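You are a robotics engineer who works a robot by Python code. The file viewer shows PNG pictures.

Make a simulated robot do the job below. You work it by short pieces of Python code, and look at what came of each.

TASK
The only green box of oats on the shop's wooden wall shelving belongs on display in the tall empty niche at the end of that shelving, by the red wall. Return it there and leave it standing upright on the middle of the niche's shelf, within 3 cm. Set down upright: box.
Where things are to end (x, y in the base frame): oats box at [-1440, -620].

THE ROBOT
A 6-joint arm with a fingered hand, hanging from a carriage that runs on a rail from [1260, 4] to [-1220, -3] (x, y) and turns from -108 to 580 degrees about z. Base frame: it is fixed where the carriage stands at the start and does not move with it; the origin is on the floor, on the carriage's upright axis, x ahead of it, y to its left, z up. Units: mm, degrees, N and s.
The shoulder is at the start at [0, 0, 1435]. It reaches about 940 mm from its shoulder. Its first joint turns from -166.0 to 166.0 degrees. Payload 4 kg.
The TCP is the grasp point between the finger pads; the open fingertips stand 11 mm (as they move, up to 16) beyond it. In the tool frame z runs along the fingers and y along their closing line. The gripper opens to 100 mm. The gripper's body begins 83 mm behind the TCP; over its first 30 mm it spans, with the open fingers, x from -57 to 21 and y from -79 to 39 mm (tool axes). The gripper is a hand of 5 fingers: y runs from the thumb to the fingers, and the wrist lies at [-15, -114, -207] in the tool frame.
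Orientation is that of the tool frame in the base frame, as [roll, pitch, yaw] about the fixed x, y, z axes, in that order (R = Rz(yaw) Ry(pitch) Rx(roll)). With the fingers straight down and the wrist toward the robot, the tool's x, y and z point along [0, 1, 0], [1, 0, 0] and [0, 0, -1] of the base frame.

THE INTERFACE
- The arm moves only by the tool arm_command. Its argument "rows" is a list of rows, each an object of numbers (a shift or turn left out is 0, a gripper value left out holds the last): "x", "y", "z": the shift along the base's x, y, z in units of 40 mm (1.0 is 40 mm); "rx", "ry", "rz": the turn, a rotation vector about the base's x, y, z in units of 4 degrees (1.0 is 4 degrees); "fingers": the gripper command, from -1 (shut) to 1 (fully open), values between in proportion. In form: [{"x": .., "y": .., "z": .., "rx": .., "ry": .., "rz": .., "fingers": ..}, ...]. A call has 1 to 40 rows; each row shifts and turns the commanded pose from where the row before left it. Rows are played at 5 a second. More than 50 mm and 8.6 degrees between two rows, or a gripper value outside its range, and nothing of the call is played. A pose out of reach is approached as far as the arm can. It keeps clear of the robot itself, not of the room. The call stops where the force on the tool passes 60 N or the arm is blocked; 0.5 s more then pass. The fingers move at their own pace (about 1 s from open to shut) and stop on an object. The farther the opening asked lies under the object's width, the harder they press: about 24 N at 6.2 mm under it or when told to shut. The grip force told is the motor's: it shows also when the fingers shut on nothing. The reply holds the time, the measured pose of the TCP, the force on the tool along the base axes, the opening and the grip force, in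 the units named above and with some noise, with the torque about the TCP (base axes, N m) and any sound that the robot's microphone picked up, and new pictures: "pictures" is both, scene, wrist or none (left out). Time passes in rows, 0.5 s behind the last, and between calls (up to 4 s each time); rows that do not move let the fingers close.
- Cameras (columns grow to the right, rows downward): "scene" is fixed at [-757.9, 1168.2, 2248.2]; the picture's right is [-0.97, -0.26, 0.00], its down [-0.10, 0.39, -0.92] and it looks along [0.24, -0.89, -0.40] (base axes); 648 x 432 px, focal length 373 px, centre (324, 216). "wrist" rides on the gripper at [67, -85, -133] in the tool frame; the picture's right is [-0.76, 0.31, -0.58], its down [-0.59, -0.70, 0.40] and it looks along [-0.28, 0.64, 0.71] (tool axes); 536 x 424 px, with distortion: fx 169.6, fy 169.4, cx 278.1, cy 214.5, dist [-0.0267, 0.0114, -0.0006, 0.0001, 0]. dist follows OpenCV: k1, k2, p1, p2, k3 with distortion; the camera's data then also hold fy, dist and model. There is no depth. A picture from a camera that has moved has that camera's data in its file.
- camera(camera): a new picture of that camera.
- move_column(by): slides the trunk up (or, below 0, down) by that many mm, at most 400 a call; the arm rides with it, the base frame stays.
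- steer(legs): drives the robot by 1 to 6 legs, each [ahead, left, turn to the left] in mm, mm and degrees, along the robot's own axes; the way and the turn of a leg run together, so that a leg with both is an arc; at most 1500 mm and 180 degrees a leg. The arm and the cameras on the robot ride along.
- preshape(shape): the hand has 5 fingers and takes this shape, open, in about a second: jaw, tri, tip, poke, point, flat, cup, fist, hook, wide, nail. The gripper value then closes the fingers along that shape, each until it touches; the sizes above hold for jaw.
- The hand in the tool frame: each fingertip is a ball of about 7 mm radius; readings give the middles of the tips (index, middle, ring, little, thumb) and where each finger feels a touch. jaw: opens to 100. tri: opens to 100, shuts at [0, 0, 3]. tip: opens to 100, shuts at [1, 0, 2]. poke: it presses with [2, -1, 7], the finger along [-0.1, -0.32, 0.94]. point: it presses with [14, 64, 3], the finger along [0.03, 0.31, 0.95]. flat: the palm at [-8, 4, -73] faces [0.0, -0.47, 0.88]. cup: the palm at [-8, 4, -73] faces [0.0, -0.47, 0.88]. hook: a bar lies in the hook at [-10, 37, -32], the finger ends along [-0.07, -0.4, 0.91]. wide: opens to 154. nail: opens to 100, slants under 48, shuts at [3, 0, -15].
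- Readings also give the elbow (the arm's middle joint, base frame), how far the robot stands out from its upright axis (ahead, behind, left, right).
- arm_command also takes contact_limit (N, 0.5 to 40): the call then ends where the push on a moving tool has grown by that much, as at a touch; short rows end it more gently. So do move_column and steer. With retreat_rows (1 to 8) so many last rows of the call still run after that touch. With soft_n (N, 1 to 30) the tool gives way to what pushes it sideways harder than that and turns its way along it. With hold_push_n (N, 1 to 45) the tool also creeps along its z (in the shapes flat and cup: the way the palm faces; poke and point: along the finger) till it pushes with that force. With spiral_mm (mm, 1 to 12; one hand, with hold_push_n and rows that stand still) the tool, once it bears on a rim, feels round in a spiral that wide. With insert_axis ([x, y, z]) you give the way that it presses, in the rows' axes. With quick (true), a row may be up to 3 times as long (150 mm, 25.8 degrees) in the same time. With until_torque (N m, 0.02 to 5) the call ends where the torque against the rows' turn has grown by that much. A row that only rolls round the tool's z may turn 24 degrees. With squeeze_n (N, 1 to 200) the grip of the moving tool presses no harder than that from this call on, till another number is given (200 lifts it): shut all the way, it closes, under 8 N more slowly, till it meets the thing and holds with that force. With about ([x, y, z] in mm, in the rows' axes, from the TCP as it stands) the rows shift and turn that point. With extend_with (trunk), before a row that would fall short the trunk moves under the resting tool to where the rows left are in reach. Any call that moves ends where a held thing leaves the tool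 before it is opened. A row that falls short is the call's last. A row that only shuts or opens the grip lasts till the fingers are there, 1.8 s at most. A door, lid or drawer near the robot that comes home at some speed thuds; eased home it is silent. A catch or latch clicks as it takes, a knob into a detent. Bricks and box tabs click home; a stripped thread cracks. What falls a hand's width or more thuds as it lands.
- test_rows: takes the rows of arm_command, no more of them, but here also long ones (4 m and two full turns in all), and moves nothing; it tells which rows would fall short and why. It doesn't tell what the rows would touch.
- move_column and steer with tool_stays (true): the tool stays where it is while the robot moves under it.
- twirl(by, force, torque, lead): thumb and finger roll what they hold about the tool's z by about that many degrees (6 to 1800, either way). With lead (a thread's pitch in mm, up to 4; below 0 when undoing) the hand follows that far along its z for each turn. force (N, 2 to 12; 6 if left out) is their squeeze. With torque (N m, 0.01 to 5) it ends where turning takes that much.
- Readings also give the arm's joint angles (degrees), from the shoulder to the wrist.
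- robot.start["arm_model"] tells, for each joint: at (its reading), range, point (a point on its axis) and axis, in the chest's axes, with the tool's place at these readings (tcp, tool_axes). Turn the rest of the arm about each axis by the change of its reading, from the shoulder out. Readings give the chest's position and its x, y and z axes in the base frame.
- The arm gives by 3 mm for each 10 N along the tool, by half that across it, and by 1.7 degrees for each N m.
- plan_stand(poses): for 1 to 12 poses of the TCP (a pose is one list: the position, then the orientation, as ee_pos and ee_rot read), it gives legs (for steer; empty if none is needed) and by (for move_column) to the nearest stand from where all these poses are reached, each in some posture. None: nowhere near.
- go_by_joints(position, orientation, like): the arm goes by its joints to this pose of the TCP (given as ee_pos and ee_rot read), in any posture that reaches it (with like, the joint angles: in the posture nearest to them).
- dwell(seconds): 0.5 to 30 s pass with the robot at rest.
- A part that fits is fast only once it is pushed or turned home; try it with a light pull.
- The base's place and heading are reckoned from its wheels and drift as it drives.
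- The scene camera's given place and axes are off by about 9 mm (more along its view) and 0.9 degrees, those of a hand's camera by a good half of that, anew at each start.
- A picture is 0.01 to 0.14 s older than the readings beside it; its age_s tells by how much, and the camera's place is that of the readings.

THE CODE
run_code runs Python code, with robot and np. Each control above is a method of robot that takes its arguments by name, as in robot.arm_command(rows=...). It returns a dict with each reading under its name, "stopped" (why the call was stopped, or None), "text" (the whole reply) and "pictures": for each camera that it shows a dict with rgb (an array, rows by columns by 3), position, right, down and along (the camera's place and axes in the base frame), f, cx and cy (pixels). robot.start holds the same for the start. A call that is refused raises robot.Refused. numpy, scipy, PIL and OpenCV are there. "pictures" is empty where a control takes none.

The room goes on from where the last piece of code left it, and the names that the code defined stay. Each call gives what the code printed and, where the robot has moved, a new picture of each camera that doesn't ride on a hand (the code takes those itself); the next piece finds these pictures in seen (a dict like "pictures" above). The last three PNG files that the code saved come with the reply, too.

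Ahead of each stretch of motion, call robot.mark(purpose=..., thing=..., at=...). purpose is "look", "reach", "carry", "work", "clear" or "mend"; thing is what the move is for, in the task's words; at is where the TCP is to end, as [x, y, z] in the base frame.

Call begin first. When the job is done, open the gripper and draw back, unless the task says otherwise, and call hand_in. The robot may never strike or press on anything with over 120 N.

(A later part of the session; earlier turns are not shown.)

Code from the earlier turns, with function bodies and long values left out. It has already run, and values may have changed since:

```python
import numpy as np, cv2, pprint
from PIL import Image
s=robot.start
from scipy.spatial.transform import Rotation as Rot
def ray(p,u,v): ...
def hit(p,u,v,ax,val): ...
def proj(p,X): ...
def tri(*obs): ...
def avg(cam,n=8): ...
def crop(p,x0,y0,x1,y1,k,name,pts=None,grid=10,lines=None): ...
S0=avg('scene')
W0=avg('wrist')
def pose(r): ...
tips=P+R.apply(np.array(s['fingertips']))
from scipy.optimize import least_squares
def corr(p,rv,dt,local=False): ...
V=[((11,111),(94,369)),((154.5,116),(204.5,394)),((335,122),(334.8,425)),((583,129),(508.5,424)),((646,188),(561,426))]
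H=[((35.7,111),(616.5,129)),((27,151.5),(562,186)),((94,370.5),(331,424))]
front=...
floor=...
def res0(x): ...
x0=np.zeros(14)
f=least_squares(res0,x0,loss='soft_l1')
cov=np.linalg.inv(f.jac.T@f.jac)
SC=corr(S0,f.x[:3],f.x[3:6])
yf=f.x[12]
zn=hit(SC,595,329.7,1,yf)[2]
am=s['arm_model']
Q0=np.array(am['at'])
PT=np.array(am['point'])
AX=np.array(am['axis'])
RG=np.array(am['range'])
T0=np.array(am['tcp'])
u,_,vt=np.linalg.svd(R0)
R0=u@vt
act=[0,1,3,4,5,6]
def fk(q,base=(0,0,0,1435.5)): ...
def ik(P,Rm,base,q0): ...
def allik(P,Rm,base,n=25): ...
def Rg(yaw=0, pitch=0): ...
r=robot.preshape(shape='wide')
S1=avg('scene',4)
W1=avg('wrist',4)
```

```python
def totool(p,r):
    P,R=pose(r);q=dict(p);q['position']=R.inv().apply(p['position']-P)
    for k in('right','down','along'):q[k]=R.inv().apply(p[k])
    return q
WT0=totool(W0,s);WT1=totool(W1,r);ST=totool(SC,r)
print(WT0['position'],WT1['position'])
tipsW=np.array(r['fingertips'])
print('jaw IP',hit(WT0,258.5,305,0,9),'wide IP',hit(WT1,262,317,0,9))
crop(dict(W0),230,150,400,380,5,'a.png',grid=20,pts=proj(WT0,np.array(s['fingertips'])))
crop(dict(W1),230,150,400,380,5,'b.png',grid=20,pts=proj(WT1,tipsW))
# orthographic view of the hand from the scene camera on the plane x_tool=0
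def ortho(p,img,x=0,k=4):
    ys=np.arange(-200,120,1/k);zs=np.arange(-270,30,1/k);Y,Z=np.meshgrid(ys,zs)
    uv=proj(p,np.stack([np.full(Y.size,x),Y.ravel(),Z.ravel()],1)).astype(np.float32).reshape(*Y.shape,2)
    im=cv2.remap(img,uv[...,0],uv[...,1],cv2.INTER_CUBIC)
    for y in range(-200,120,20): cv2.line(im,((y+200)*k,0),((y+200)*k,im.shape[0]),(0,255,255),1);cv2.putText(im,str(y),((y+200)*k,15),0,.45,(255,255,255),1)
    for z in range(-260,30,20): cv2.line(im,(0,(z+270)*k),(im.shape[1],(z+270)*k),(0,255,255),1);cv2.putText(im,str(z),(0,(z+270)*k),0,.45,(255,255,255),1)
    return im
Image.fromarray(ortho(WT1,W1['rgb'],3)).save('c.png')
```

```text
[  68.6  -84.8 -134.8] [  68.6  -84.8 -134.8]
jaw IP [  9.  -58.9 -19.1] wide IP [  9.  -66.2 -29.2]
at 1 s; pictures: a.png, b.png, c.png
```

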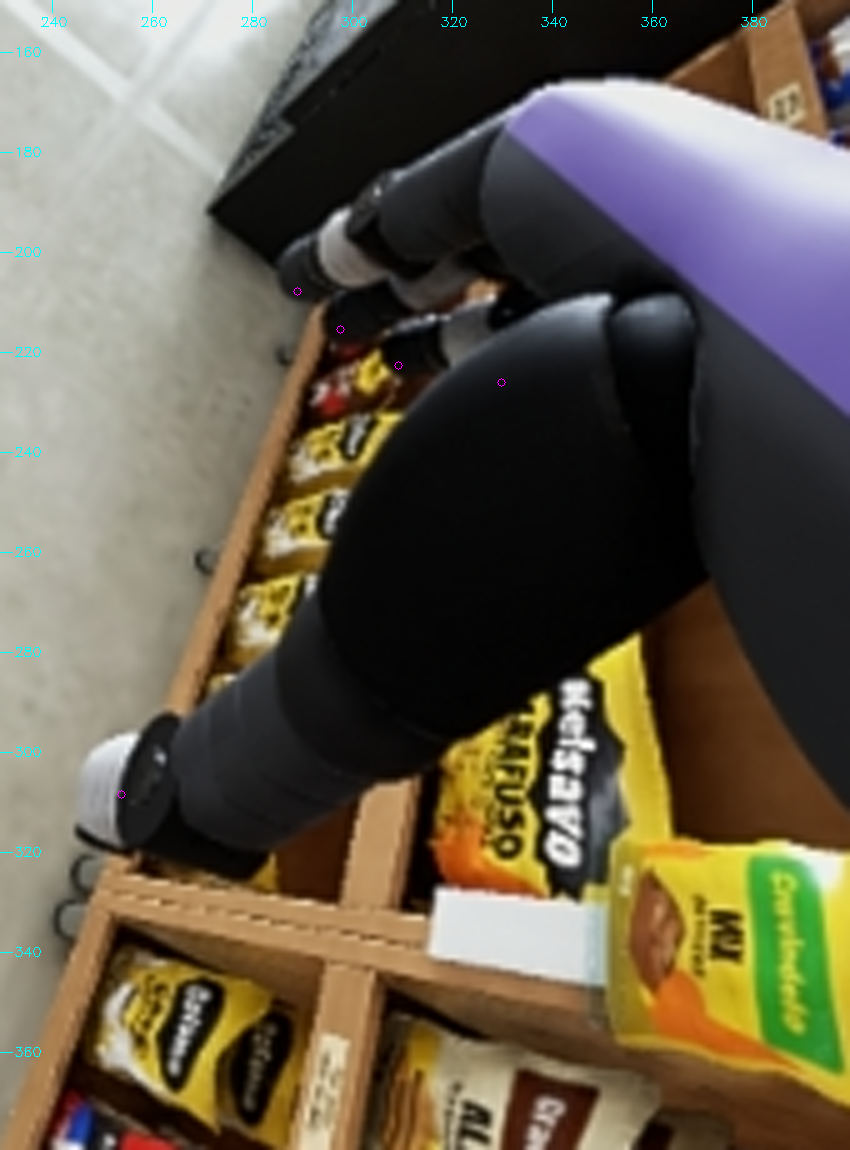

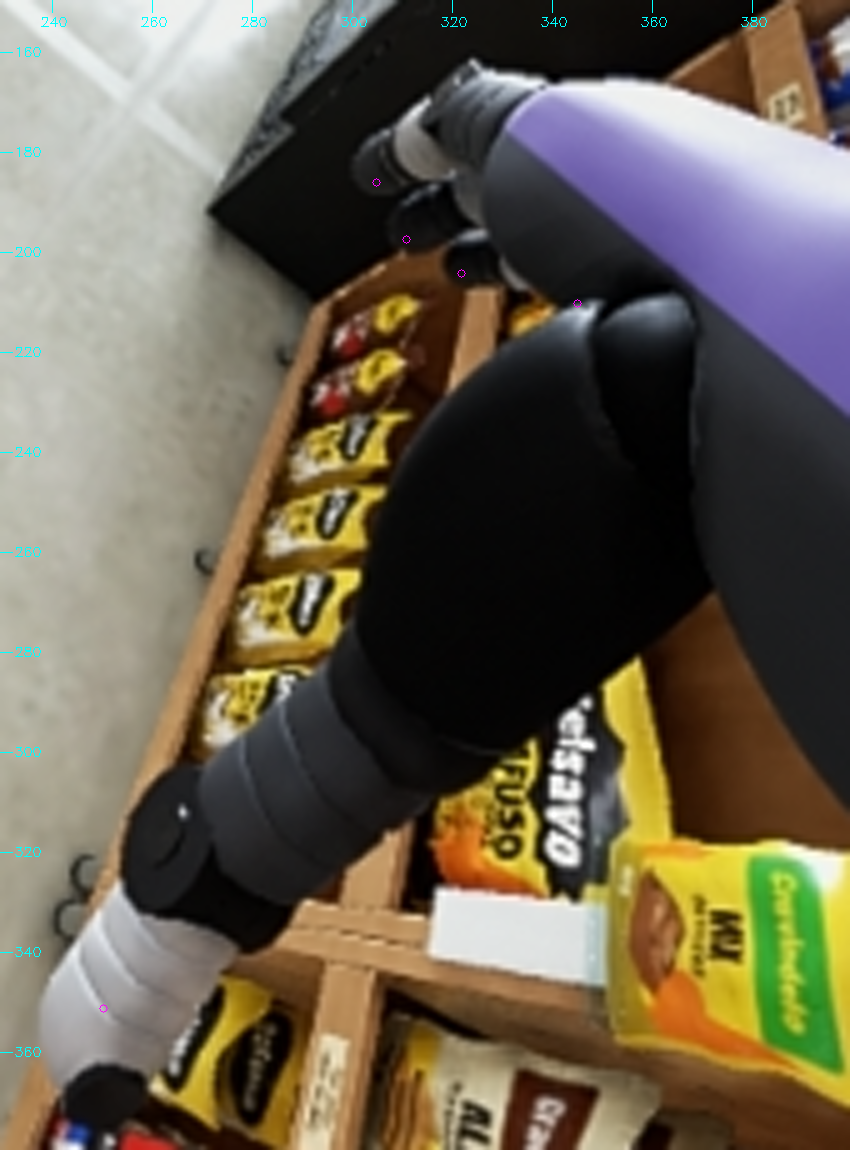

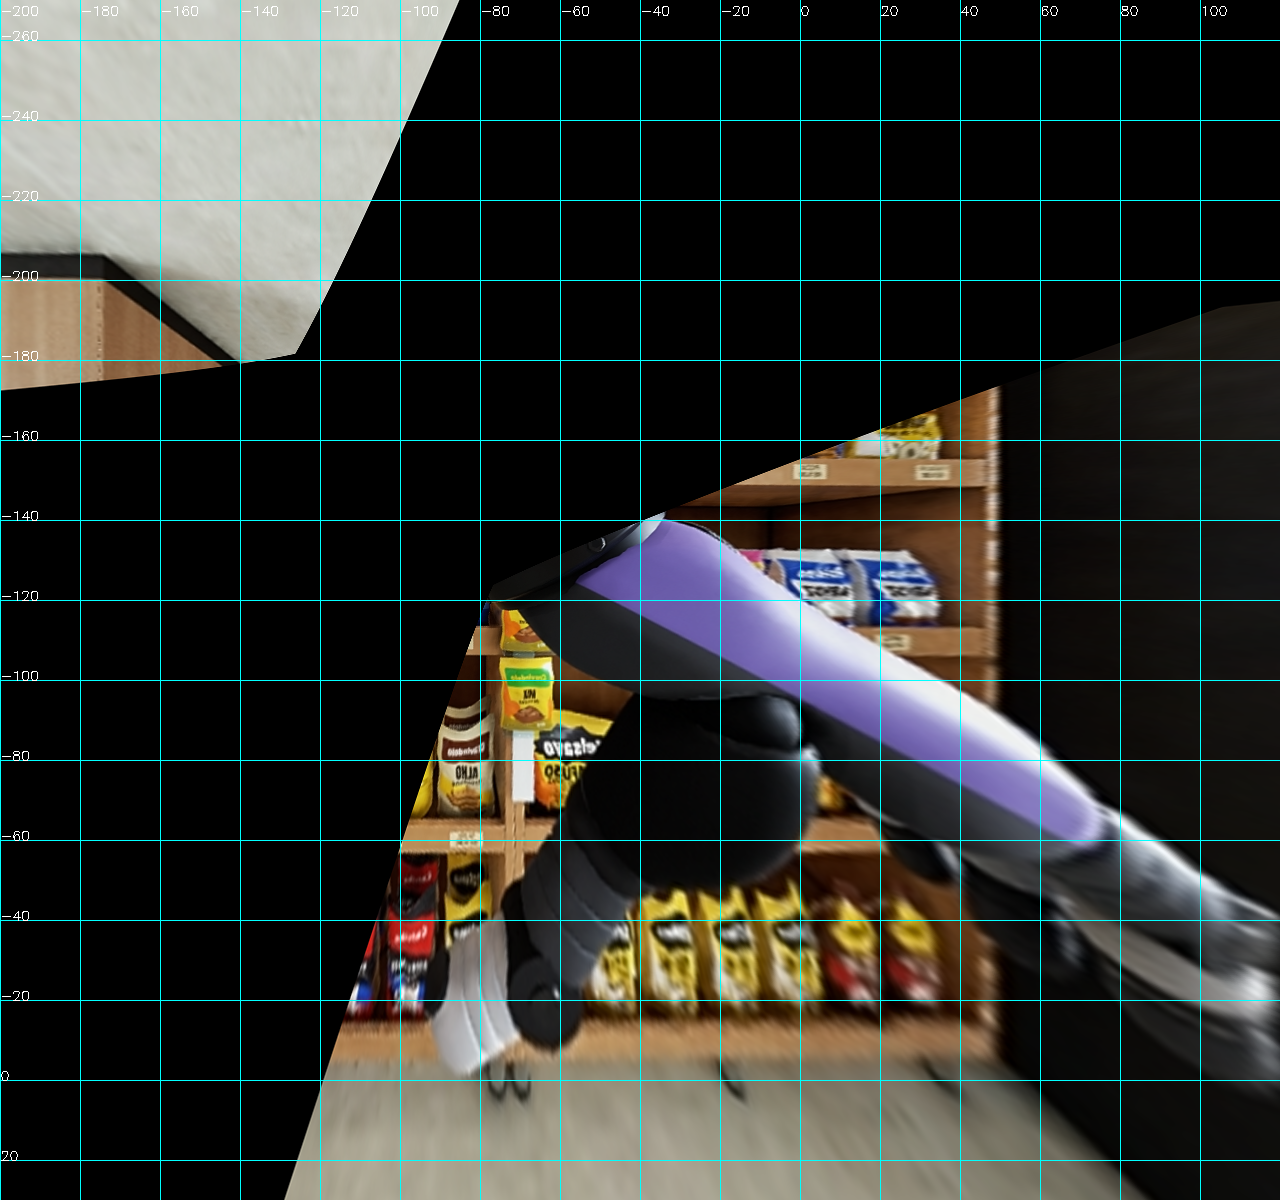

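```python
def Rp(phi,beta=0,tilt=0):
    # tool x up; z heading phi from +X toward -Y; beta>0 fingers point up; tilt about base x (>0: hand pointing to -Y dips)
    B=np.array([[0,0,1],[0,-1,0],[1,0,0]],float).T
    return (Rot.from_euler('x',tilt,degrees=True)*Rot.from_euler('z',-phi,degrees=True)*Rot.from_euler('y',-beta,degrees=True)).as_matrix()@B
for bx in(100,150,200,250,300,350,400):
    q=np.array([50,66,0,120,-20,-95,100.])
    for P,ph in(([690,-340,1860],35),([700,-380,1860],35),([705,-482,1860],35),([720,-485,1860],12),([720,-485,1905],12),([720,-380,1905],12),([720,-350,1850],12)):
        q,e=ik(np.array(P,float),Rp(ph),(bx,1,0,1645),q);print(bx,P,ph,q,round(e,1),fk(q,(bx,1,0,1645))[2][2:5].round().tolist())
```

```text
100 [690, -340, 1860] 35 [  32.2   81.     0.    94.1  -82.8 -115.   172. ] 66.0 [[415.0, -198.0, 1624.0], [465.0, -229.0, 1869.0], [507.0, -164.0, 1879.0]]
100 [700, -380, 1860] 35 [  34.3   83.7    0.    87.8  -82.3 -115.   172. ] 72.9 [[408.0, -209.0, 1641.0], [469.0, -251.0, 1883.0], [514.0, -188.0, 1893.0]]
100 [705, -482, 1860] 35 [  42.9   87.6    0.    77.7  -80.1 -106.7  172. ] 102.1 [[373.0, -253.0, 1667.0], [446.0, -321.0, 1899.0], [501.0, -267.0, 1912.0]]
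100 [720, -485, 1860] 12 [ 32.6  74.8   0.   77.   31.9 -57.7  62.2] 0.0 [[410.0, -197.0, 1584.0], [537.0, -279.0, 1787.0], [541.0, -330.0, 1845.0]]
100 [720, -485, 1905] 12 [ 32.5  81.4   0.   71.3  33.  -58.5  61.1] 0.0 [[414.0, -199.0, 1627.0], [539.0, -278.0, 1832.0], [541.0, -330.0, 1890.0]]
100 [720, -380, 1905] 12 [ 19.   81.7   0.   81.5  63.3 -56.   31.2] 0.0 [[452.0, -121.0, 1628.0], [554.0, -156.0, 1856.0], [541.0, -225.0, 1890.0]]
100 [720, -350, 1850] 12 [ 15.3  73.6   0.   90.8  68.1 -53.3  26.7] 0.0 [[454.0, -96.0, 1576.0], [553.0, -123.0, 1807.0], [541.0, -195.0, 1835.0]]
150 [690, -340, 1860] 35 [  34.4   76.8    0.   103.8  -83.4 -115.   172. ] 48.3 [[455.0, -208.0, 1597.0], [484.0, -228.0, 1847.0], [528.0, -164.0, 1856.0]]
150 [700, -380, 1860] 35 [  36.5   79.8    0.    96.8  -82.9 -115.   172. ] 48.8 [[449.0, -220.0, 1616.0], [491.0, -251.0, 1863.0], [537.0, -189.0, 1873.0]]
150 [705, -482, 1860] 35 [  44.5   85.1    0.    84.   -81.6 -108.8  172. ] 73.3 [[416.0, -261.0, 1650.0], [476.0, -320.0, 1888.0], [532.0, -266.0, 1900.0]]
150 [720, -485, 1860] 12 [ 35.3  71.8   0.   87.4  34.5 -65.3  58. ] 0.0 [[447.0, -210.0, 1565.0], [548.0, -281.0, 1785.0], [541.0, -330.0, 1845.0]]
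150 [720, -485, 1905] 12 [ 35.   78.5   0.   82.   36.8 -66.2  55.6] 0.0 [[454.0, -212.0, 1608.0], [551.0, -280.0, 1831.0], [541.0, -330.0, 1890.0]]
150 [720, -380, 1905] 12 [ 20.4  81.8   0.   90.5  76.3 -60.4  15.7] 0.0 [[499.0, -129.0, 1629.0], [565.0, -153.0, 1872.0], [541.0, -225.0, 1890.0]]
150 [720, -350, 1850] 12 [ 16.5  73.9   0.  100.3  80.9 -57.   10.8] 0.0 [[502.0, -103.0, 1578.0], [562.0, -121.0, 1823.0], [541.0, -195.0, 1835.0]]
200 [690, -340, 1860] 35 [  36.9   72.9    0.   113.4  -81.1 -115.   168.9] 38.9 [[492.0, -219.0, 1572.0], [500.0, -225.0, 1824.0], [545.0, -162.0, 1836.0]]
200 [700, -380, 1860] 35 [  39.    75.9    0.   106.   -83.3 -115.   172. ] 30.6 [[487.0, -231.0, 1591.0], [509.0, -250.0, 1842.0], [558.0, -189.0, 1851.0]]
200 [705, -482, 1860] 35 [  46.7   82.     0.    91.4  -82.3 -110.   172. ] 47.0 [[456.0, -270.0, 1630.0], [501.0, -318.0, 1874.0], [558.0, -266.0, 1884.0]]
200 [720, -485, 1860] 12 [ 38.4  69.8   0.   96.2  37.7 -72.5  53.7] 0.0 [[483.0, -223.0, 1552.0], [559.0, -284.0, 1785.0], [541.0, -330.0, 1845.0]]
200 [720, -485, 1905] 12 [ 37.7  77.    0.   90.6  42.8 -73.3  48.4] 0.0 [[493.0, -226.0, 1598.0], [564.0, -281.0, 1834.0], [541.0, -330.0, 1890.0]]
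200 [720, -380, 1905] 12 [ 22.9  80.4   0.   99.7  84.  -63.9   5.4] 11.4 [[543.0, -144.0, 1620.0], [577.0, -158.0, 1870.0], [546.0, -230.0, 1878.0]]
200 [720, -350, 1850] 12 [ 18.9  70.8   0.  110.4  84.  -59.7   4.8] 15.9 [[543.0, -116.0, 1558.0], [574.0, -127.0, 1809.0], [549.0, -200.0, 1817.0]]
250 [690, -340, 1860] 35 [  40.    69.7    0.   123.3  -70.1 -115.   156.3] 34.5 [[526.0, -231.0, 1551.0], [511.0, -219.0, 1803.0], [554.0, -159.0, 1829.0]]
250 [700, -380, 1860] 35 [  41.9   72.3    0.   115.5  -76.7 -115.   164.6] 22.2 [[522.0, -243.0, 1568.0], [524.0, -245.0, 1820.0], [573.0, -187.0, 1838.0]]
250 [705, -482, 1860] 35 [  49.5   78.6    0.    99.2  -82.6 -110.1  172. ] 23.3 [[491.0, -281.0, 1608.0], [522.0, -317.0, 1856.0], [581.0, -267.0, 1866.0]]
250 [720, -485, 1860] 12 [ 54.   67.5   0.  104.4 -31.8 -80.4 121.5] 0.0 [[460.0, -288.0, 1538.0], [502.0, -347.0, 1779.0], [541.0, -330.0, 1845.0]]
250 [720, -485, 1905] 12 [ 49.6  72.5   0.  100.7  -5.5 -83.2  95.5] 0.0 [[487.0, -277.0, 1569.0], [530.0, -328.0, 1813.0], [541.0, -330.0, 1890.0]]
250 [720, -380, 1905] 12 [ 44.6  73.1   0.  113.6 -33.5 -98.1 123.3] 0.0 [[511.0, -256.0, 1573.0], [516.0, -261.0, 1825.0], [541.0, -225.0, 1890.0]]
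250 [720, -350, 1850] 12 [  42.3   65.3    0.   122.6  -40.6 -100.3  130.1] 0.0 [[511.0, -236.0, 1524.0], [513.0, -238.0, 1776.0], [541.0, -195.0, 1835.0]]
300 [690, -340, 1860] 35 [  43.7   67.2    0.   131.8  -58.5 -115.   143.8] 32.6 [[558.0, -246.0, 1536.0], [525.0, -214.0, 1784.0], [561.0, -156.0, 1822.0]]
300 [700, -380, 1860] 35 [  45.4   69.5    0.   124.7  -63.8 -115.   150.5] 18.2 [[553.0, -256.0, 1550.0], [536.0, -239.0, 1801.0], [580.0, -183.0, 1835.0]]
300 [705, -482, 1860] 35 [  53.1   75.1    0.   107.1  -82.4 -108.8  172. ] 1.9 [[521.0, -294.0, 1586.0], [538.0, -316.0, 1837.0], [599.0, -269.0, 1847.0]]
300 [720, -485, 1860] 12 [ 64.7  73.8   0.  105.6 -82.1 -74.2 172. ] 6.9 [[457.0, -331.0, 1578.0], [474.0, -366.0, 1827.0], [544.0, -333.0, 1838.0]]
300 [720, -485, 1905] 12 [ 64.6  80.4   0.   99.8 -82.1 -74.3 172. ] 9.9 [[460.0, -335.0, 1620.0], [475.0, -368.0, 1870.0], [545.0, -335.0, 1881.0]]
300 [720, -380, 1905] 12 [  46.2   71.7    0.   120.8  -12.9 -102.8  102.6] 0.0 [[552.0, -262.0, 1564.0], [540.0, -249.0, 1816.0], [541.0, -225.0, 1890.0]]
300 [720, -350, 1850] 12 [  44.1   63.4    0.   130.1  -20.2 -104.3  109.6] 0.0 [[550.0, -242.0, 1512.0], [535.0, -227.0, 1764.0], [541.0, -195.0, 1835.0]]
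350 [690, -340, 1860] 35 [  48.1   65.3    0.   139.1  -46.5 -115.   131.5] 33.3 [[586.0, -262.0, 1524.0], [540.0, -210.0, 1767.0], [567.0, -156.0, 1816.0]]
350 [700, -380, 1860] 35 [  49.7   67.4    0.   132.4  -50.3 -115.   136.5] 17.1 [[581.0, -271.0, 1537.0], [549.0, -234.0, 1784.0], [584.0, -182.0, 1831.0]]
350 [705, -482, 1860] 35 [  58.    70.6    0.   116.9  -62.5 -105.8  151.6] 0.0 [[542.0, -306.0, 1557.0], [545.0, -310.0, 1809.0], [601.0, -270.0, 1845.0]]
350 [720, -485, 1860] 12 [ 51.9  67.5   0.  115.5  43.8 -94.1  46.2] 0.0 [[571.0, -280.0, 1537.0], [586.0, -299.0, 1789.0], [541.0, -330.0, 1845.0]]
350 [720, -485, 1905] 12 [ 52.7  73.8   0.  110.8  38.7 -95.9  51.5] 0.0 [[573.0, -291.0, 1577.0], [583.0, -305.0, 1829.0], [541.0, -330.0, 1890.0]]
350 [720, -380, 1905] 12 [  49.4   72.2    0.   126.3    1.4 -108.5   88.7] 0.0 [[587.0, -276.0, 1567.0], [559.0, -243.0, 1816.0], [541.0, -225.0, 1890.0]]
350 [720, -350, 1850] 12 [  47.2   63.7    0.   136.1   -5.2 -109.8   94.9] 0.0 [[587.0, -255.0, 1514.0], [554.0, -219.0, 1762.0], [541.0, -195.0, 1835.0]]
400 [690, -340, 1860] 35 [  53.2   63.9    0.   145.2  -34.2 -115.   119.6] 36.1 [[610.0, -279.0, 1516.0], [556.0, -208.0, 1752.0], [573.0, -156.0, 1808.0]]
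400 [700, -380, 1860] 35 [  54.6   65.8    0.   138.8  -36.5 -115.   122.9] 18.7 [[605.0, -288.0, 1527.0], [565.0, -231.0, 1770.0], [587.0, -182.0, 1827.0]]
400 [705, -482, 1860] 35 [  62.2   67.1    0.   124.1  -41.4 -104.9  130.5] 0.0 [[566.0, -315.0, 1535.0], [561.0, -304.0, 1788.0], [601.0, -270.0, 1845.0]]
400 [720, -485, 1860] 12 [  57.5   68.1    0.   119.6   48.5 -101.4   42.1] 0.0 [[592.0, -301.0, 1541.0], [594.0, -305.0, 1794.0], [541.0, -330.0, 1845.0]]
400 [720, -485, 1905] 12 [  58.1   74.7    0.   114.6   44.9 -102.9   45.8] 0.0 [[594.0, -311.0, 1583.0], [593.0, -309.0, 1835.0], [541.0, -330.0, 1890.0]]
400 [720, -380, 1905] 12 [  54.3   73.9    0.   130.6   12.7 -115.    78.5] 0.0 [[614.0, -297.0, 1578.0], [574.0, -241.0, 1821.0], [541.0, -225.0, 1890.0]]
400 [720, -350, 1850] 12 [  52.    64.6    0.   141.     7.  -115.    83.8] 3.4 [[617.0, -276.0, 1520.0], [571.0, -217.0, 1761.0], [543.0, -197.0, 1831.0]]
at 1 s; pictures: none, as the robot has not moved
```

```python
import time
t=time.time()
for bx in(0,100,200,300,400,500):
    for P,ph in(([705,-482,1860],35),([705,-482,1860],25),([720,-485,1860],18),([700,-380,1860],20)):
        print(bx,P,ph,[q.round().tolist() for q in allik(np.array(P,float),Rp(ph),(bx,1,0,1645),14)])
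print(time.time()-t)
for i in act: print(i,PT[i],AX[i])
```

```text
0 [705, -482, 1860] 35 []
0 [705, -482, 1860] 25 [[22.0, 91.0, 0.0, 36.0, 46.0, -28.0, 64.0]]
0 [720, -485, 1860] 18 [[25.0, 89.0, 0.0, 39.0, 36.0, -33.0, 68.0]]
0 [700, -380, 1860] 20 [[14.0, 82.0, 0.0, 61.0, 57.0, -36.0, 48.0]]
100 [705, -482, 1860] 35 [[21.0, 83.0, 0.0, 63.0, 65.0, -31.0, 42.0]]
100 [705, -482, 1860] 25 [[25.0, 78.0, 0.0, 72.0, 57.0, -44.0, 43.0]]
100 [720, -485, 1860] 18 [[29.0, 77.0, 0.0, 74.0, 45.0, -51.0, 52.0]]
100 [700, -380, 1860] 20 [[16.0, 76.0, 0.0, 87.0, 72.0, -46.0, 24.0]]
200 [705, -482, 1860] 35 [[25.0, 77.0, 0.0, 88.0, 76.0, -41.0, 21.0]]
200 [705, -482, 1860] 25 [[29.0, 75.0, 0.0, 93.0, 72.0, -56.0, 22.0]]
200 [720, -485, 1860] 18 [[33.0, 73.0, 0.0, 93.0, 59.0, -64.0, 33.0]]
200 [700, -380, 1860] 20 [[42.0, 74.0, 0.0, 108.0, -80.0, -106.0, 170.0]]
300 [705, -482, 1860] 35 []
300 [705, -482, 1860] 25 [[58.0, 71.0, 0.0, 112.0, -62.0, -95.0, 152.0]]
300 [720, -485, 1860] 18 [[56.0, 66.0, 0.0, 112.0, -32.0, -88.0, 122.0]]
300 [700, -380, 1860] 20 [[48.0, 66.0, 0.0, 128.0, -34.0, -107.0, 123.0]]
400 [705, -482, 1860] 35 [[62.0, 67.0, 0.0, 124.0, -41.0, -105.0, 130.0]]
400 [705, -482, 1860] 25 [[61.0, 64.0, 0.0, 125.0, -4.0, -99.0, 94.0]]
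400 [720, -485, 1860] 18 [[58.0, 65.0, 0.0, 122.0, 24.0, -98.0, 67.0]]
400 [700, -380, 1860] 20 []
500 [705, -482, 1860] 35 [[71.0, 65.0, 0.0, 133.0, -4.0, -108.0, 94.0]]
500 [705, -482, 1860] 25 [[70.0, 66.0, 0.0, 131.0, 27.0, -109.0, 64.0]]
500 [720, -485, 1860] 18 [[70.0, 68.0, 0.0, 127.0, 45.0, -111.0, 47.0]]
500 [700, -380, 1860] 20 []
23.17583656311035
0 [  0.    0.  102.8] [ 0.  0. -1.]
1 [0. 0. 0.] [-0.1 -1.   0. ]
3 [  97.4   -9.2 -360. ] [-0.1 -1.   0. ]
4 [ 335.7  -31.6 -279.8] [ 0.5 -0.  -0.9]
5 [ 403.8  -13.5 -246. ] [ 0.2 -1.   0.1]
6 [ 445.9  -13.5 -301.9] [ 0.6 -0.  -0.8]
at 1 s; pictures: none, as the robot has not moved
```

```python
for bx in(30,60,90):
    q=np.array([20,76,0,80,60,-46,30.])
    for P,ph in(([655,-270,1800],20),([680,-350,1870],24),([685,-420,1875],25),([688,-483,1875],25),([715,-485,1875],13),([715,-485,1920],13),([715,-370,1920],13),([700,-340,1900],13)):
        q,e=ik(np.array(P,float),Rp(ph),(bx,0,0,1640),q);print(bx,P,ph,q,round(e,1),fk(q,(bx,0,0,1640))[2][2:5].round().tolist())
base=(60,0,0,1640)
qA,_=ik(np.array([670,-320,1860.]),Rp(22),base,[20,76,0,80,60,-46,30.])
for a in np.linspace(0,1,11):
    q=Q0+(qA-Q0)*a;p,Rm,pts,_=fk(q,base);print(round(a,1),q,p,Rm[:,2],Rm[:,0],'cam',p+Rm@[68.6,-84.8,-134.8])
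```

```text
30 [655, -270, 1800] 20 [  1.9  69.    0.   94.2  78.6 -33.2  20.2] 0.0 [[390.0, -12.0, 1542.0], [498.0, -15.0, 1770.0], [500.0, -92.0, 1785.0]]
30 [680, -350, 1870] 24 [  9.7  81.7   0.   72.2  70.6 -34.2  32. ] 0.0 [[397.0, -63.0, 1624.0], [539.0, -87.0, 1832.0], [537.0, -161.0, 1855.0]]
30 [685, -420, 1875] 25 [ 16.9  84.1   0.   63.1  61.6 -36.4  42.4] 0.0 [[387.0, -109.0, 1639.0], [546.0, -157.0, 1829.0], [546.0, -229.0, 1860.0]]
30 [688, -483, 1875] 25 [ 23.5  86.4   0.   54.   51.3 -37.1  53.1] 0.0 [[372.0, -149.0, 1654.0], [544.0, -224.0, 1822.0], [549.0, -292.0, 1860.0]]
30 [715, -485, 1875] 13 [ 28.9  84.2   0.   56.1  31.2 -45.9  66.5] 0.0 [[357.0, -180.0, 1640.0], [521.0, -271.0, 1808.0], [539.0, -327.0, 1860.0]]
30 [715, -485, 1920] 13 [ 28.9  91.6   0.   48.   30.7 -45.3  67.1] 0.0 [[354.0, -179.0, 1688.0], [520.0, -271.0, 1854.0], [539.0, -327.0, 1905.0]]
30 [715, -370, 1920] 13 [ 16.   88.    0.   63.1  54.3 -46.5  44.7] 0.0 [[388.0, -103.0, 1665.0], [535.0, -145.0, 1865.0], [539.0, -212.0, 1905.0]]
30 [700, -340, 1900] 13 [ 12.7  83.9   0.   72.5  62.3 -46.8  35.8] 0.0 [[394.0, -82.0, 1638.0], [525.0, -111.0, 1852.0], [524.0, -182.0, 1885.0]]
60 [655, -270, 1800] 20 [  1.9  68.1   0.  101.4  82.8 -34.2  12.7] 0.0 [[418.0, -12.0, 1537.0], [500.0, -14.0, 1775.0], [500.0, -92.0, 1785.0]]
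60 [680, -350, 1870] 24 [ 10.1  80.1   0.   80.3  74.7 -36.4  24.7] 0.0 [[426.0, -65.0, 1613.0], [544.0, -86.0, 1836.0], [537.0, -161.0, 1855.0]]
60 [685, -420, 1875] 25 [ 17.6  81.8   0.   71.7  65.5 -39.8  35.5] 0.0 [[415.0, -113.0, 1624.0], [553.0, -157.0, 1831.0], [546.0, -229.0, 1860.0]]
60 [688, -483, 1875] 25 [ 24.4  83.2   0.   63.6  54.6 -41.6  47. ] 0.0 [[400.0, -154.0, 1634.0], [552.0, -224.0, 1822.0], [549.0, -292.0, 1860.0]]
60 [715, -485, 1875] 13 [ 30.1  80.9   0.   65.3  33.1 -51.5  63. ] 0.0 [[382.0, -187.0, 1619.0], [529.0, -272.0, 1806.0], [539.0, -327.0, 1860.0]]
60 [715, -485, 1920] 13 [ 30.1  87.9   0.   58.4  33.1 -51.4  63. ] 0.0 [[382.0, -187.0, 1664.0], [529.0, -272.0, 1851.0], [539.0, -327.0, 1905.0]]
60 [715, -370, 1920] 13 [ 16.5  86.2   0.   70.9  59.6 -50.2  37.3] 0.0 [[417.0, -106.0, 1653.0], [543.0, -143.0, 1869.0], [539.0, -212.0, 1905.0]]
60 [700, -340, 1900] 13 [ 13.1  82.8   0.   79.6  68.  -49.6  27.9] 0.0 [[423.0, -84.0, 1631.0], [532.0, -110.0, 1857.0], [524.0, -182.0, 1885.0]]
90 [655, -270, 1800] 20 [  2.1  66.    0.  108.6  84.  -34.5   7.9] 7.0 [[444.0, -13.0, 1523.0], [505.0, -15.0, 1768.0], [503.0, -93.0, 1777.0]]
90 [680, -350, 1870] 24 [ 10.6  79.1   0.   87.5  79.1 -38.3  17.2] 0.0 [[455.0, -68.0, 1607.0], [548.0, -85.0, 1841.0], [537.0, -161.0, 1855.0]]
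90 [685, -420, 1875] 25 [ 18.4  80.2   0.   79.1  69.7 -42.7  28.6] 0.0 [[443.0, -118.0, 1614.0], [560.0, -156.0, 1835.0], [546.0, -229.0, 1860.0]]
90 [688, -483, 1875] 25 [ 25.5  81.    0.   71.6  58.1 -45.5  41.1] 0.0 [[426.0, -160.0, 1619.0], [560.0, -224.0, 1823.0], [549.0, -292.0, 1860.0]]
90 [715, -485, 1875] 13 [ 31.4  78.4   0.   73.1  35.1 -56.4  59.6] 0.0 [[407.0, -194.0, 1602.0], [536.0, -273.0, 1804.0], [539.0, -327.0, 1860.0]]
90 [715, -485, 1920] 13 [ 31.4  85.2   0.   66.7  35.5 -56.7  59.2] 0.0 [[408.0, -194.0, 1646.0], [537.0, -273.0, 1849.0], [539.0, -327.0, 1905.0]]
90 [715, -370, 1920] 13 [ 17.   85.2   0.   77.7  65.7 -53.3  29.4] 0.0 [[447.0, -109.0, 1646.0], [551.0, -141.0, 1874.0], [539.0, -212.0, 1905.0]]
90 [700, -340, 1900] 13 [ 13.6  82.4   0.   85.9  74.6 -52.   19.3] 0.0 [[452.0, -87.0, 1628.0], [538.0, -108.0, 1865.0], [524.0, -182.0, 1885.0]]
0.0 [  5.4   9.4   0.  107.6 -18.2 -79.7  13.6] [ 578.     1.4 1187. ] [-0. -0. -1.] [ 0.  1. -0.] cam [ 493.2   70.1 1321.8]
0.1 [  5.6  16.3   0.  105.6  -8.5 -75.4  14.1] [ 645.2  -18.3 1251.1] [ 0.2  0.1 -1. ] [0.1 1.  0.1] cam [ 549.1   52.3 1377.1]
0.2 [  5.8  23.1   0.  103.6   1.2 -71.1  14.6] [ 701.5  -44.3 1323.6] [ 0.3  0.1 -0.9] [0.3 0.9 0.2] cam [ 595.7   30.1 1439.1]
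0.3 [  6.   29.9   0.  101.6  10.9 -66.8  15.1] [ 744.6  -75.9 1401.8] [ 0.5  0.1 -0.8] [0.3 0.9 0.4] cam [ 631.4    4.3 1505.8]
0.4 [  6.2  36.8   0.   99.6  20.5 -62.5  15.6] [ 773.3 -111.7 1482.6] [ 0.7  0.1 -0.7] [0.4 0.8 0.5] cam [ 655.5  -24.2 1574.9]
0.5 [  6.3  43.6   0.   97.5  30.2 -58.3  16.1] [ 787.  -150.2 1562.7] [ 0.8  0.1 -0.6] [0.4 0.7 0.6] cam [ 667.8  -54.4 1644.4]
0.6 [  6.5  50.4   0.   95.5  39.9 -54.   16.6] [ 786.  -189.7 1639.1] [ 0.9  0.  -0.5] [0.4 0.5 0.8] cam [ 668.4  -85.1 1711.9]
0.7 [  6.7  57.3   0.   93.5  49.6 -49.7  17.1] [ 771.6 -228.3 1708.8] [ 0.9 -0.1 -0.3] [0.3 0.4 0.9] cam [ 658.2 -115.2 1775.4]
0.8 [  6.9  64.1   0.   91.5  59.2 -45.4  17.6] [ 745.7 -264.  1769.8] [ 1.  -0.2 -0.2] [0.2 0.3 0.9] cam [ 638.4 -143.6 1833.4]
0.9 [  7.1  71.    0.   89.5  68.9 -41.1  18.1] [ 710.9 -295.1 1820.4] [ 1.  -0.3 -0.1] [0.1 0.1 1. ] cam [ 610.7 -169.1 1884.7]
1.0 [  7.3  77.8   0.   87.4  78.6 -36.8  18.6] [ 670. -320. 1860.] [ 0.9 -0.4  0. ] [-0.  0.  1.] cam [ 576.8 -190.9 1928.6]
at 1 s; pictures: none, as the robot has not moved
```

```python
robot.mark(purpose='reach',thing='green box of oats',at=[715,-485,1875])
r=robot.steer(legs=[[55,0,0]]);print(r['text'])
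r=robot.move_column(by=205);print(r['text'])
def getbase(r):
    c=r['chest position'];a=r['chest axes'][0];return (c[0],c[1],np.degrees(np.arctan2(a[1],a[0])),c[2])
def mkrows(P0,R0m,poses,fing=None):
    rows=[];P=np.array(P0,float);Rm=R0m
    for i,(p,Rn) in enumerate(poses):
        d=(np.array(p)-P)/40;w=np.degrees(Rot.from_matrix(Rn@Rm.T).as_rotvec())/4
        row=dict(x=d[0],y=d[1],z=d[2],rx=w[0],ry=w[1],rz=w[2]);row={k:float(v) for k,v in row.items()}
        if fing is not None: row['fingers']=float(fing[i] if np.ndim(fing) else fing)
        rows.append(row);P=np.array(p,float);Rm=Rn
    return rows
base=getbase(r);qs=np.array(r['joint angles']);P,R=pose(r)
print(fk(qs,base)[0],P)
qA,_=ik(np.array([672,-335,1868.]),Rp(22),base,[20,76,0,80,60,-46,30.]);print(qA)
al=np.linspace(0,1,23)[1:]
path=[fk(qs+(qA-qs)*a,base)[:2] for a in al]
rows=mkrows(P,R.as_matrix(),path)
print([round(40*np.linalg.norm([w['x'],w['y'],w['z']])) for w in rows],[round(4*np.linalg.norm([w['rx'],w['ry'],w['rz']]),1) for w in rows])
print(robot.test_rows(rows=rows)['text'])
```

```text
time: 2.0
ee_pos: [573.0, 2.5, 981.5]
ee_rot: [179.8, 0.0, 90.0]
force: [-0.5, -0.8, -0.9]
torque: [-0.02, 0.0, 0.01]
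gripper_width: 153.3
grip_force: 0.0
shape: wide
fingertips: [[6.6, 83.2, -20.0], [-11.1, 84.3, -15.4], [-26.9, 84.2, -19.7], [-46.0, 75.5, -42.0], [-0.7, -85.0, -14.9]]
joint angles: [5.4, 9.4, 0.0, 107.6, -18.2, -79.7, 13.6]
elbow: [149.4, -8.1, 1076.8]
trunk travel left (down, up): [-387.0, 213.0]
robot x, y, heading: [49.4, 1.6, 0.0]
stands out: [612.0, 94.0, 94.0, 116.0]
chest position: [55.0, 0.4, 1435.0]
chest axes: [[1.0, 0.0, 0.0], [0.0, 1.0, 0.0], [0.0, 0.0, 1.0]]
time: 5.1
ee_pos: [573.6, 1.3, 1185.9]
ee_rot: [179.8, 0.0, 90.0]
force: [0.6, 0.1, 0.4]
torque: [0.0, 0.03, 0.03]
gripper_width: 153.3
grip_force: 0.1
shape: wide
fingertips: [[6.6, 83.2, -20.0], [-11.1, 84.3, -15.4], [-26.9, 84.2, -19.7], [-46.0, 75.5, -42.0], [-0.7, -85.0, -14.9]]
joint angles: [5.3, 9.4, 0.0, 107.5, -17.8, -79.6, 13.3]
elbow: [155.2, -7.8, 1280.9]
trunk travel left (down, up): [-592.0, 8.0]
robot x, y, heading: [49.6, 1.6, 0.0]
stands out: [612.0, 94.0, 94.0, 116.0]
chest position: [55.1, -0.6, 1640.8]
chest axes: [[1.0, 0.0, 0.0], [0.0, 1.0, 0.0], [0.0, 0.0, 1.0]]
[ 573.1    0.8 1186.8] [ 573.6    1.3 1185.9]
[  9.   79.1   0.   84.   76.2 -37.9  21.7]
[43, 43, 43, 43, 43, 43, 43, 42, 42, 42, 41, 40, 39, 39, 38, 37, 36, 34, 33, 32, 31, 29] [np.float64(6.0), np.float64(6.2), np.float64(6.2), np.float64(6.2), np.float64(6.2), np.float64(6.2), np.float64(6.2), np.float64(6.2), np.float64(6.2), np.float64(6.2), np.float64(6.2), np.float64(6.1), np.float64(6.1), np.float64(6.1), np.float64(6.0), np.float64(6.0), np.float64(6.0), np.float64(5.9), np.float64(5.9), np.float64(5.8), np.float64(5.8), np.float64(5.7)]
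every row is in reach
fingertips at the last pose, as now bent (base frame): [[622.0, -405.0, 1875.0], [626.0, -407.0, 1858.0], [622.0, -406.0, 1841.0], [605.0, -390.0, 1822.0], [690.0, -251.0, 1869.0]]
at 5 s; pictures: scene
```

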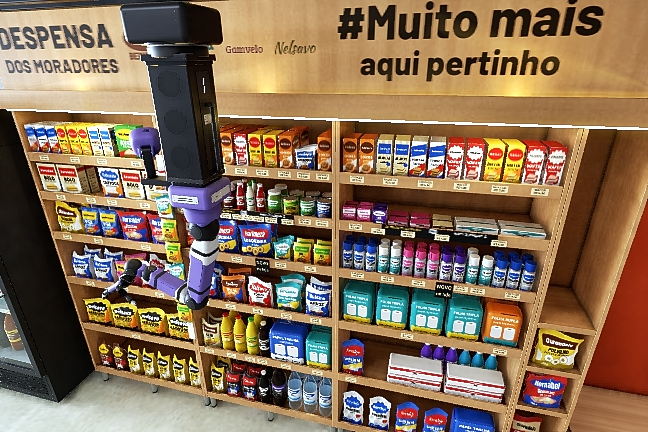

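```python
qA,_=ik(np.array([676,-325,1868.]),Rp(22),base,qA)
path=[fk(qs+(qA-qs)*a,base)[:2] for a in al]
rows=mkrows(P,R.as_matrix(),path,0.3)
r=robot.arm_command(rows=rows[:13]);print(r['text']);rA=r;WA=avg('wrist',4)
assert r['stopped'] is None
r=robot.arm_command(rows=rows[13:]);print(r['text']);rB=r;WB=avg('wrist',4)
CP,CR=path[-1]
crop(WA,0,0,536,424,2,'a.png',grid=20);crop(WB,0,0,536,424,2,'b.png',grid=20)
```

```text
time: 8.1
ee_pos: [790.0, -189.8, 1628.9]
ee_rot: [136.5, -48.1, 55.4]
force: [-0.4, 0.2, -0.5]
torque: [0.0, -0.01, -0.02]
gripper_width: 100.4
grip_force: 0.0
shape: wide
fingertips: [[6.1, 55.4, 0.0], [-11.3, 57.5, 3.8], [-27.8, 58.0, 0.1], [-44.4, 53.4, -21.4], [-0.1, -57.8, 2.8]]
joint angles: [7.1, 50.8, 0.0, 93.6, 37.6, -55.1, 18.5]
elbow: [363.2, -37.4, 1435.0]
joints allow a turn about the tool's z of: [40.0, -130.0]
trunk travel left (down, up): [-592.0, 8.0]
robot x, y, heading: [49.6, 1.6, 0.0]
stands out: [763.0, 94.0, 94.0, 268.0]
chest position: [55.0, -0.6, 1640.8]
chest axes: [[1.0, 0.0, -0.0001], [0.0, 1.0, 0.0], [0.0001, 0.0, 1.0]]
time: 10.4
ee_pos: [674.7, -326.4, 1868.7]
ee_rot: [109.4, -89.7, 48.9]
force: [0.6, 0.3, 0.7]
torque: [-0.02, 0.0, 0.01]
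gripper_width: 100.4
grip_force: 0.0
shape: wide
fingertips: [[6.1, 55.4, 0.0], [-11.3, 57.5, 3.8], [-27.8, 58.0, 0.1], [-44.4, 53.4, -21.4], [-0.1, -57.8, 2.8]]
joint angles: [7.9, 79.3, 0.0, 83.8, 76.6, -37.0, 21.2]
elbow: [424.4, -51.5, 1606.3]
joints allow a turn about the tool's z of: [10.0, -180.0]
trunk travel left (down, up): [-592.0, 8.0]
robot x, y, heading: [49.6, 1.6, 0.0]
stands out: [655.0, 94.0, 94.0, 389.0]
chest position: [55.1, -0.6, 1640.8]
chest axes: [[1.0, 0.0, 0.0], [0.0, 1.0, 0.0], [0.0, 0.0, 1.0]]
at 10 s; pictures: scene, a.png, b.png
```

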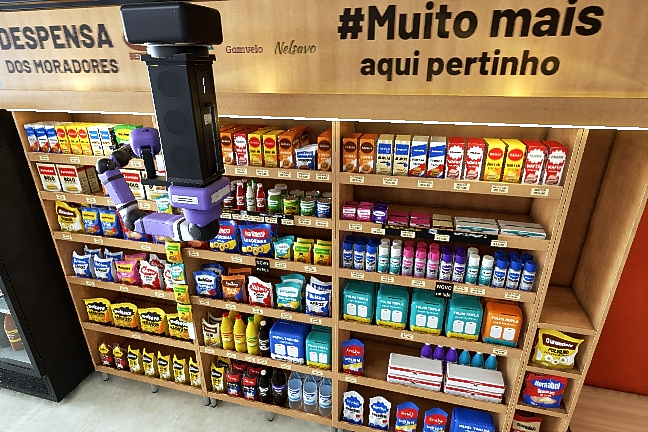

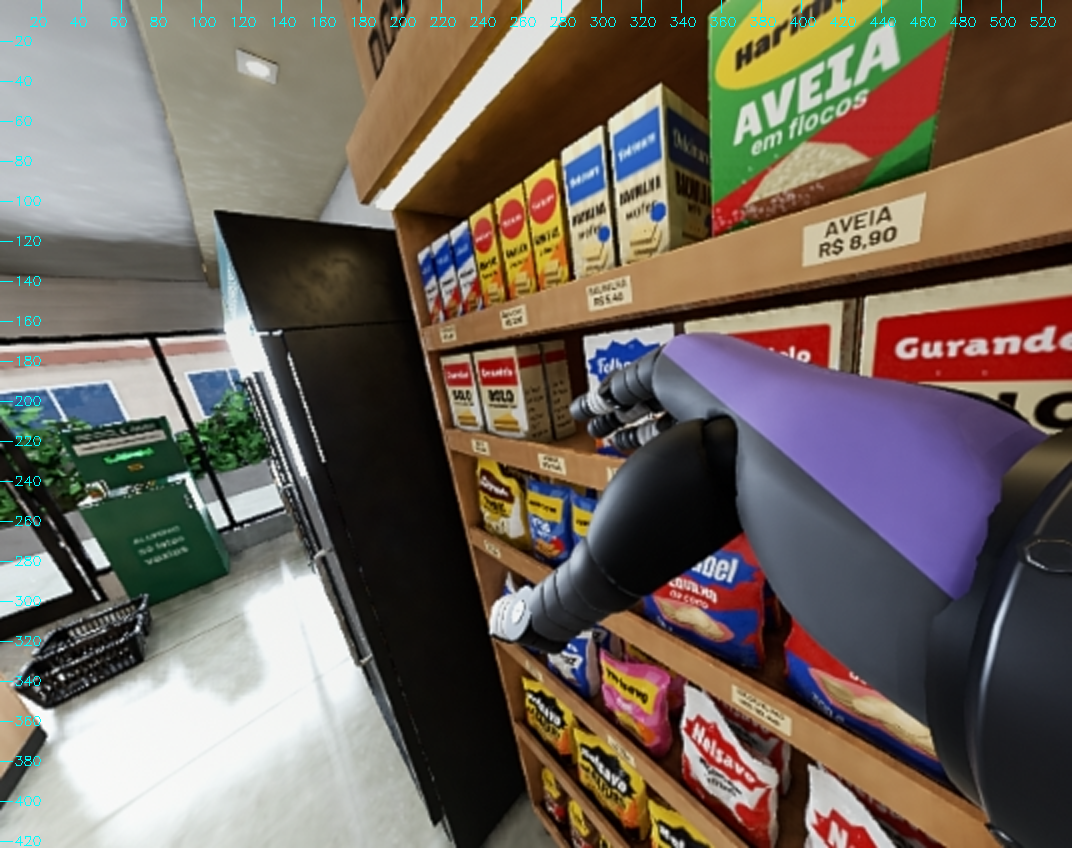

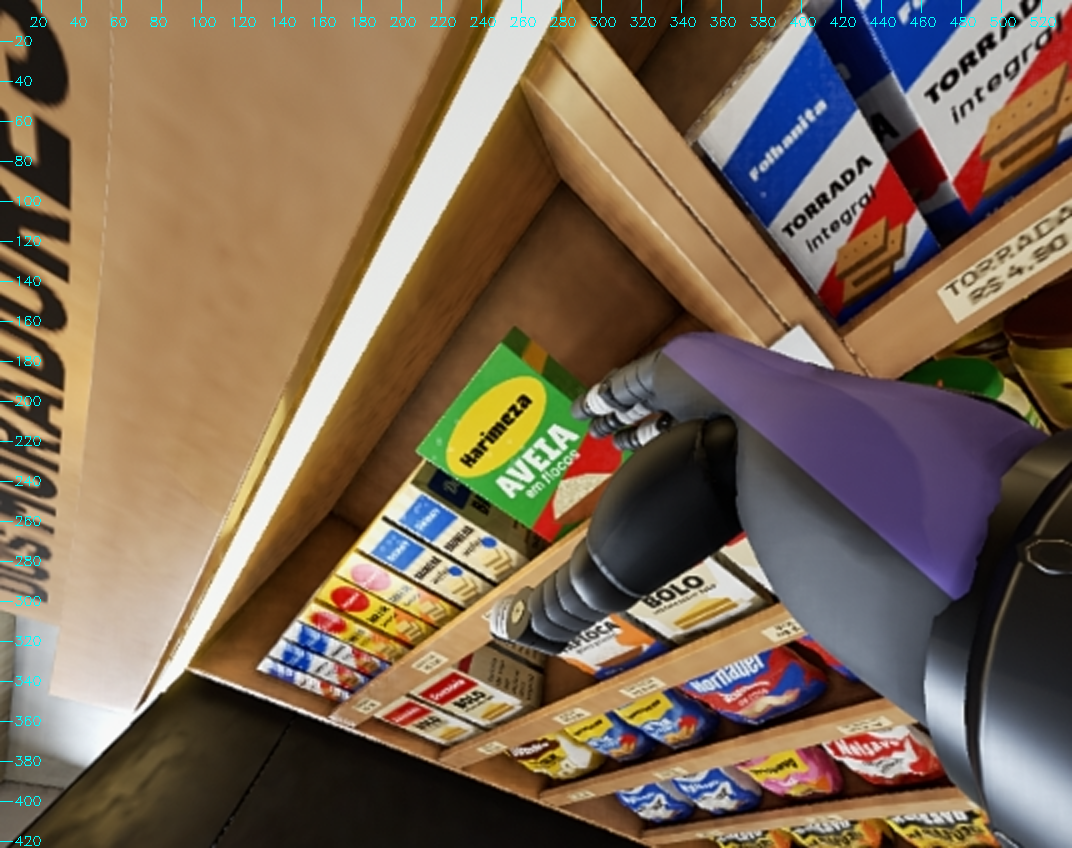

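```python
crop(WB,195,150,335,290,9,'a.png');crop(WA,290,0,490,170,7,'b.png');crop(WB,50,260,260,390,7,'c.png')
```

```text
at 10 s; pictures: a.png, b.png, c.png
```

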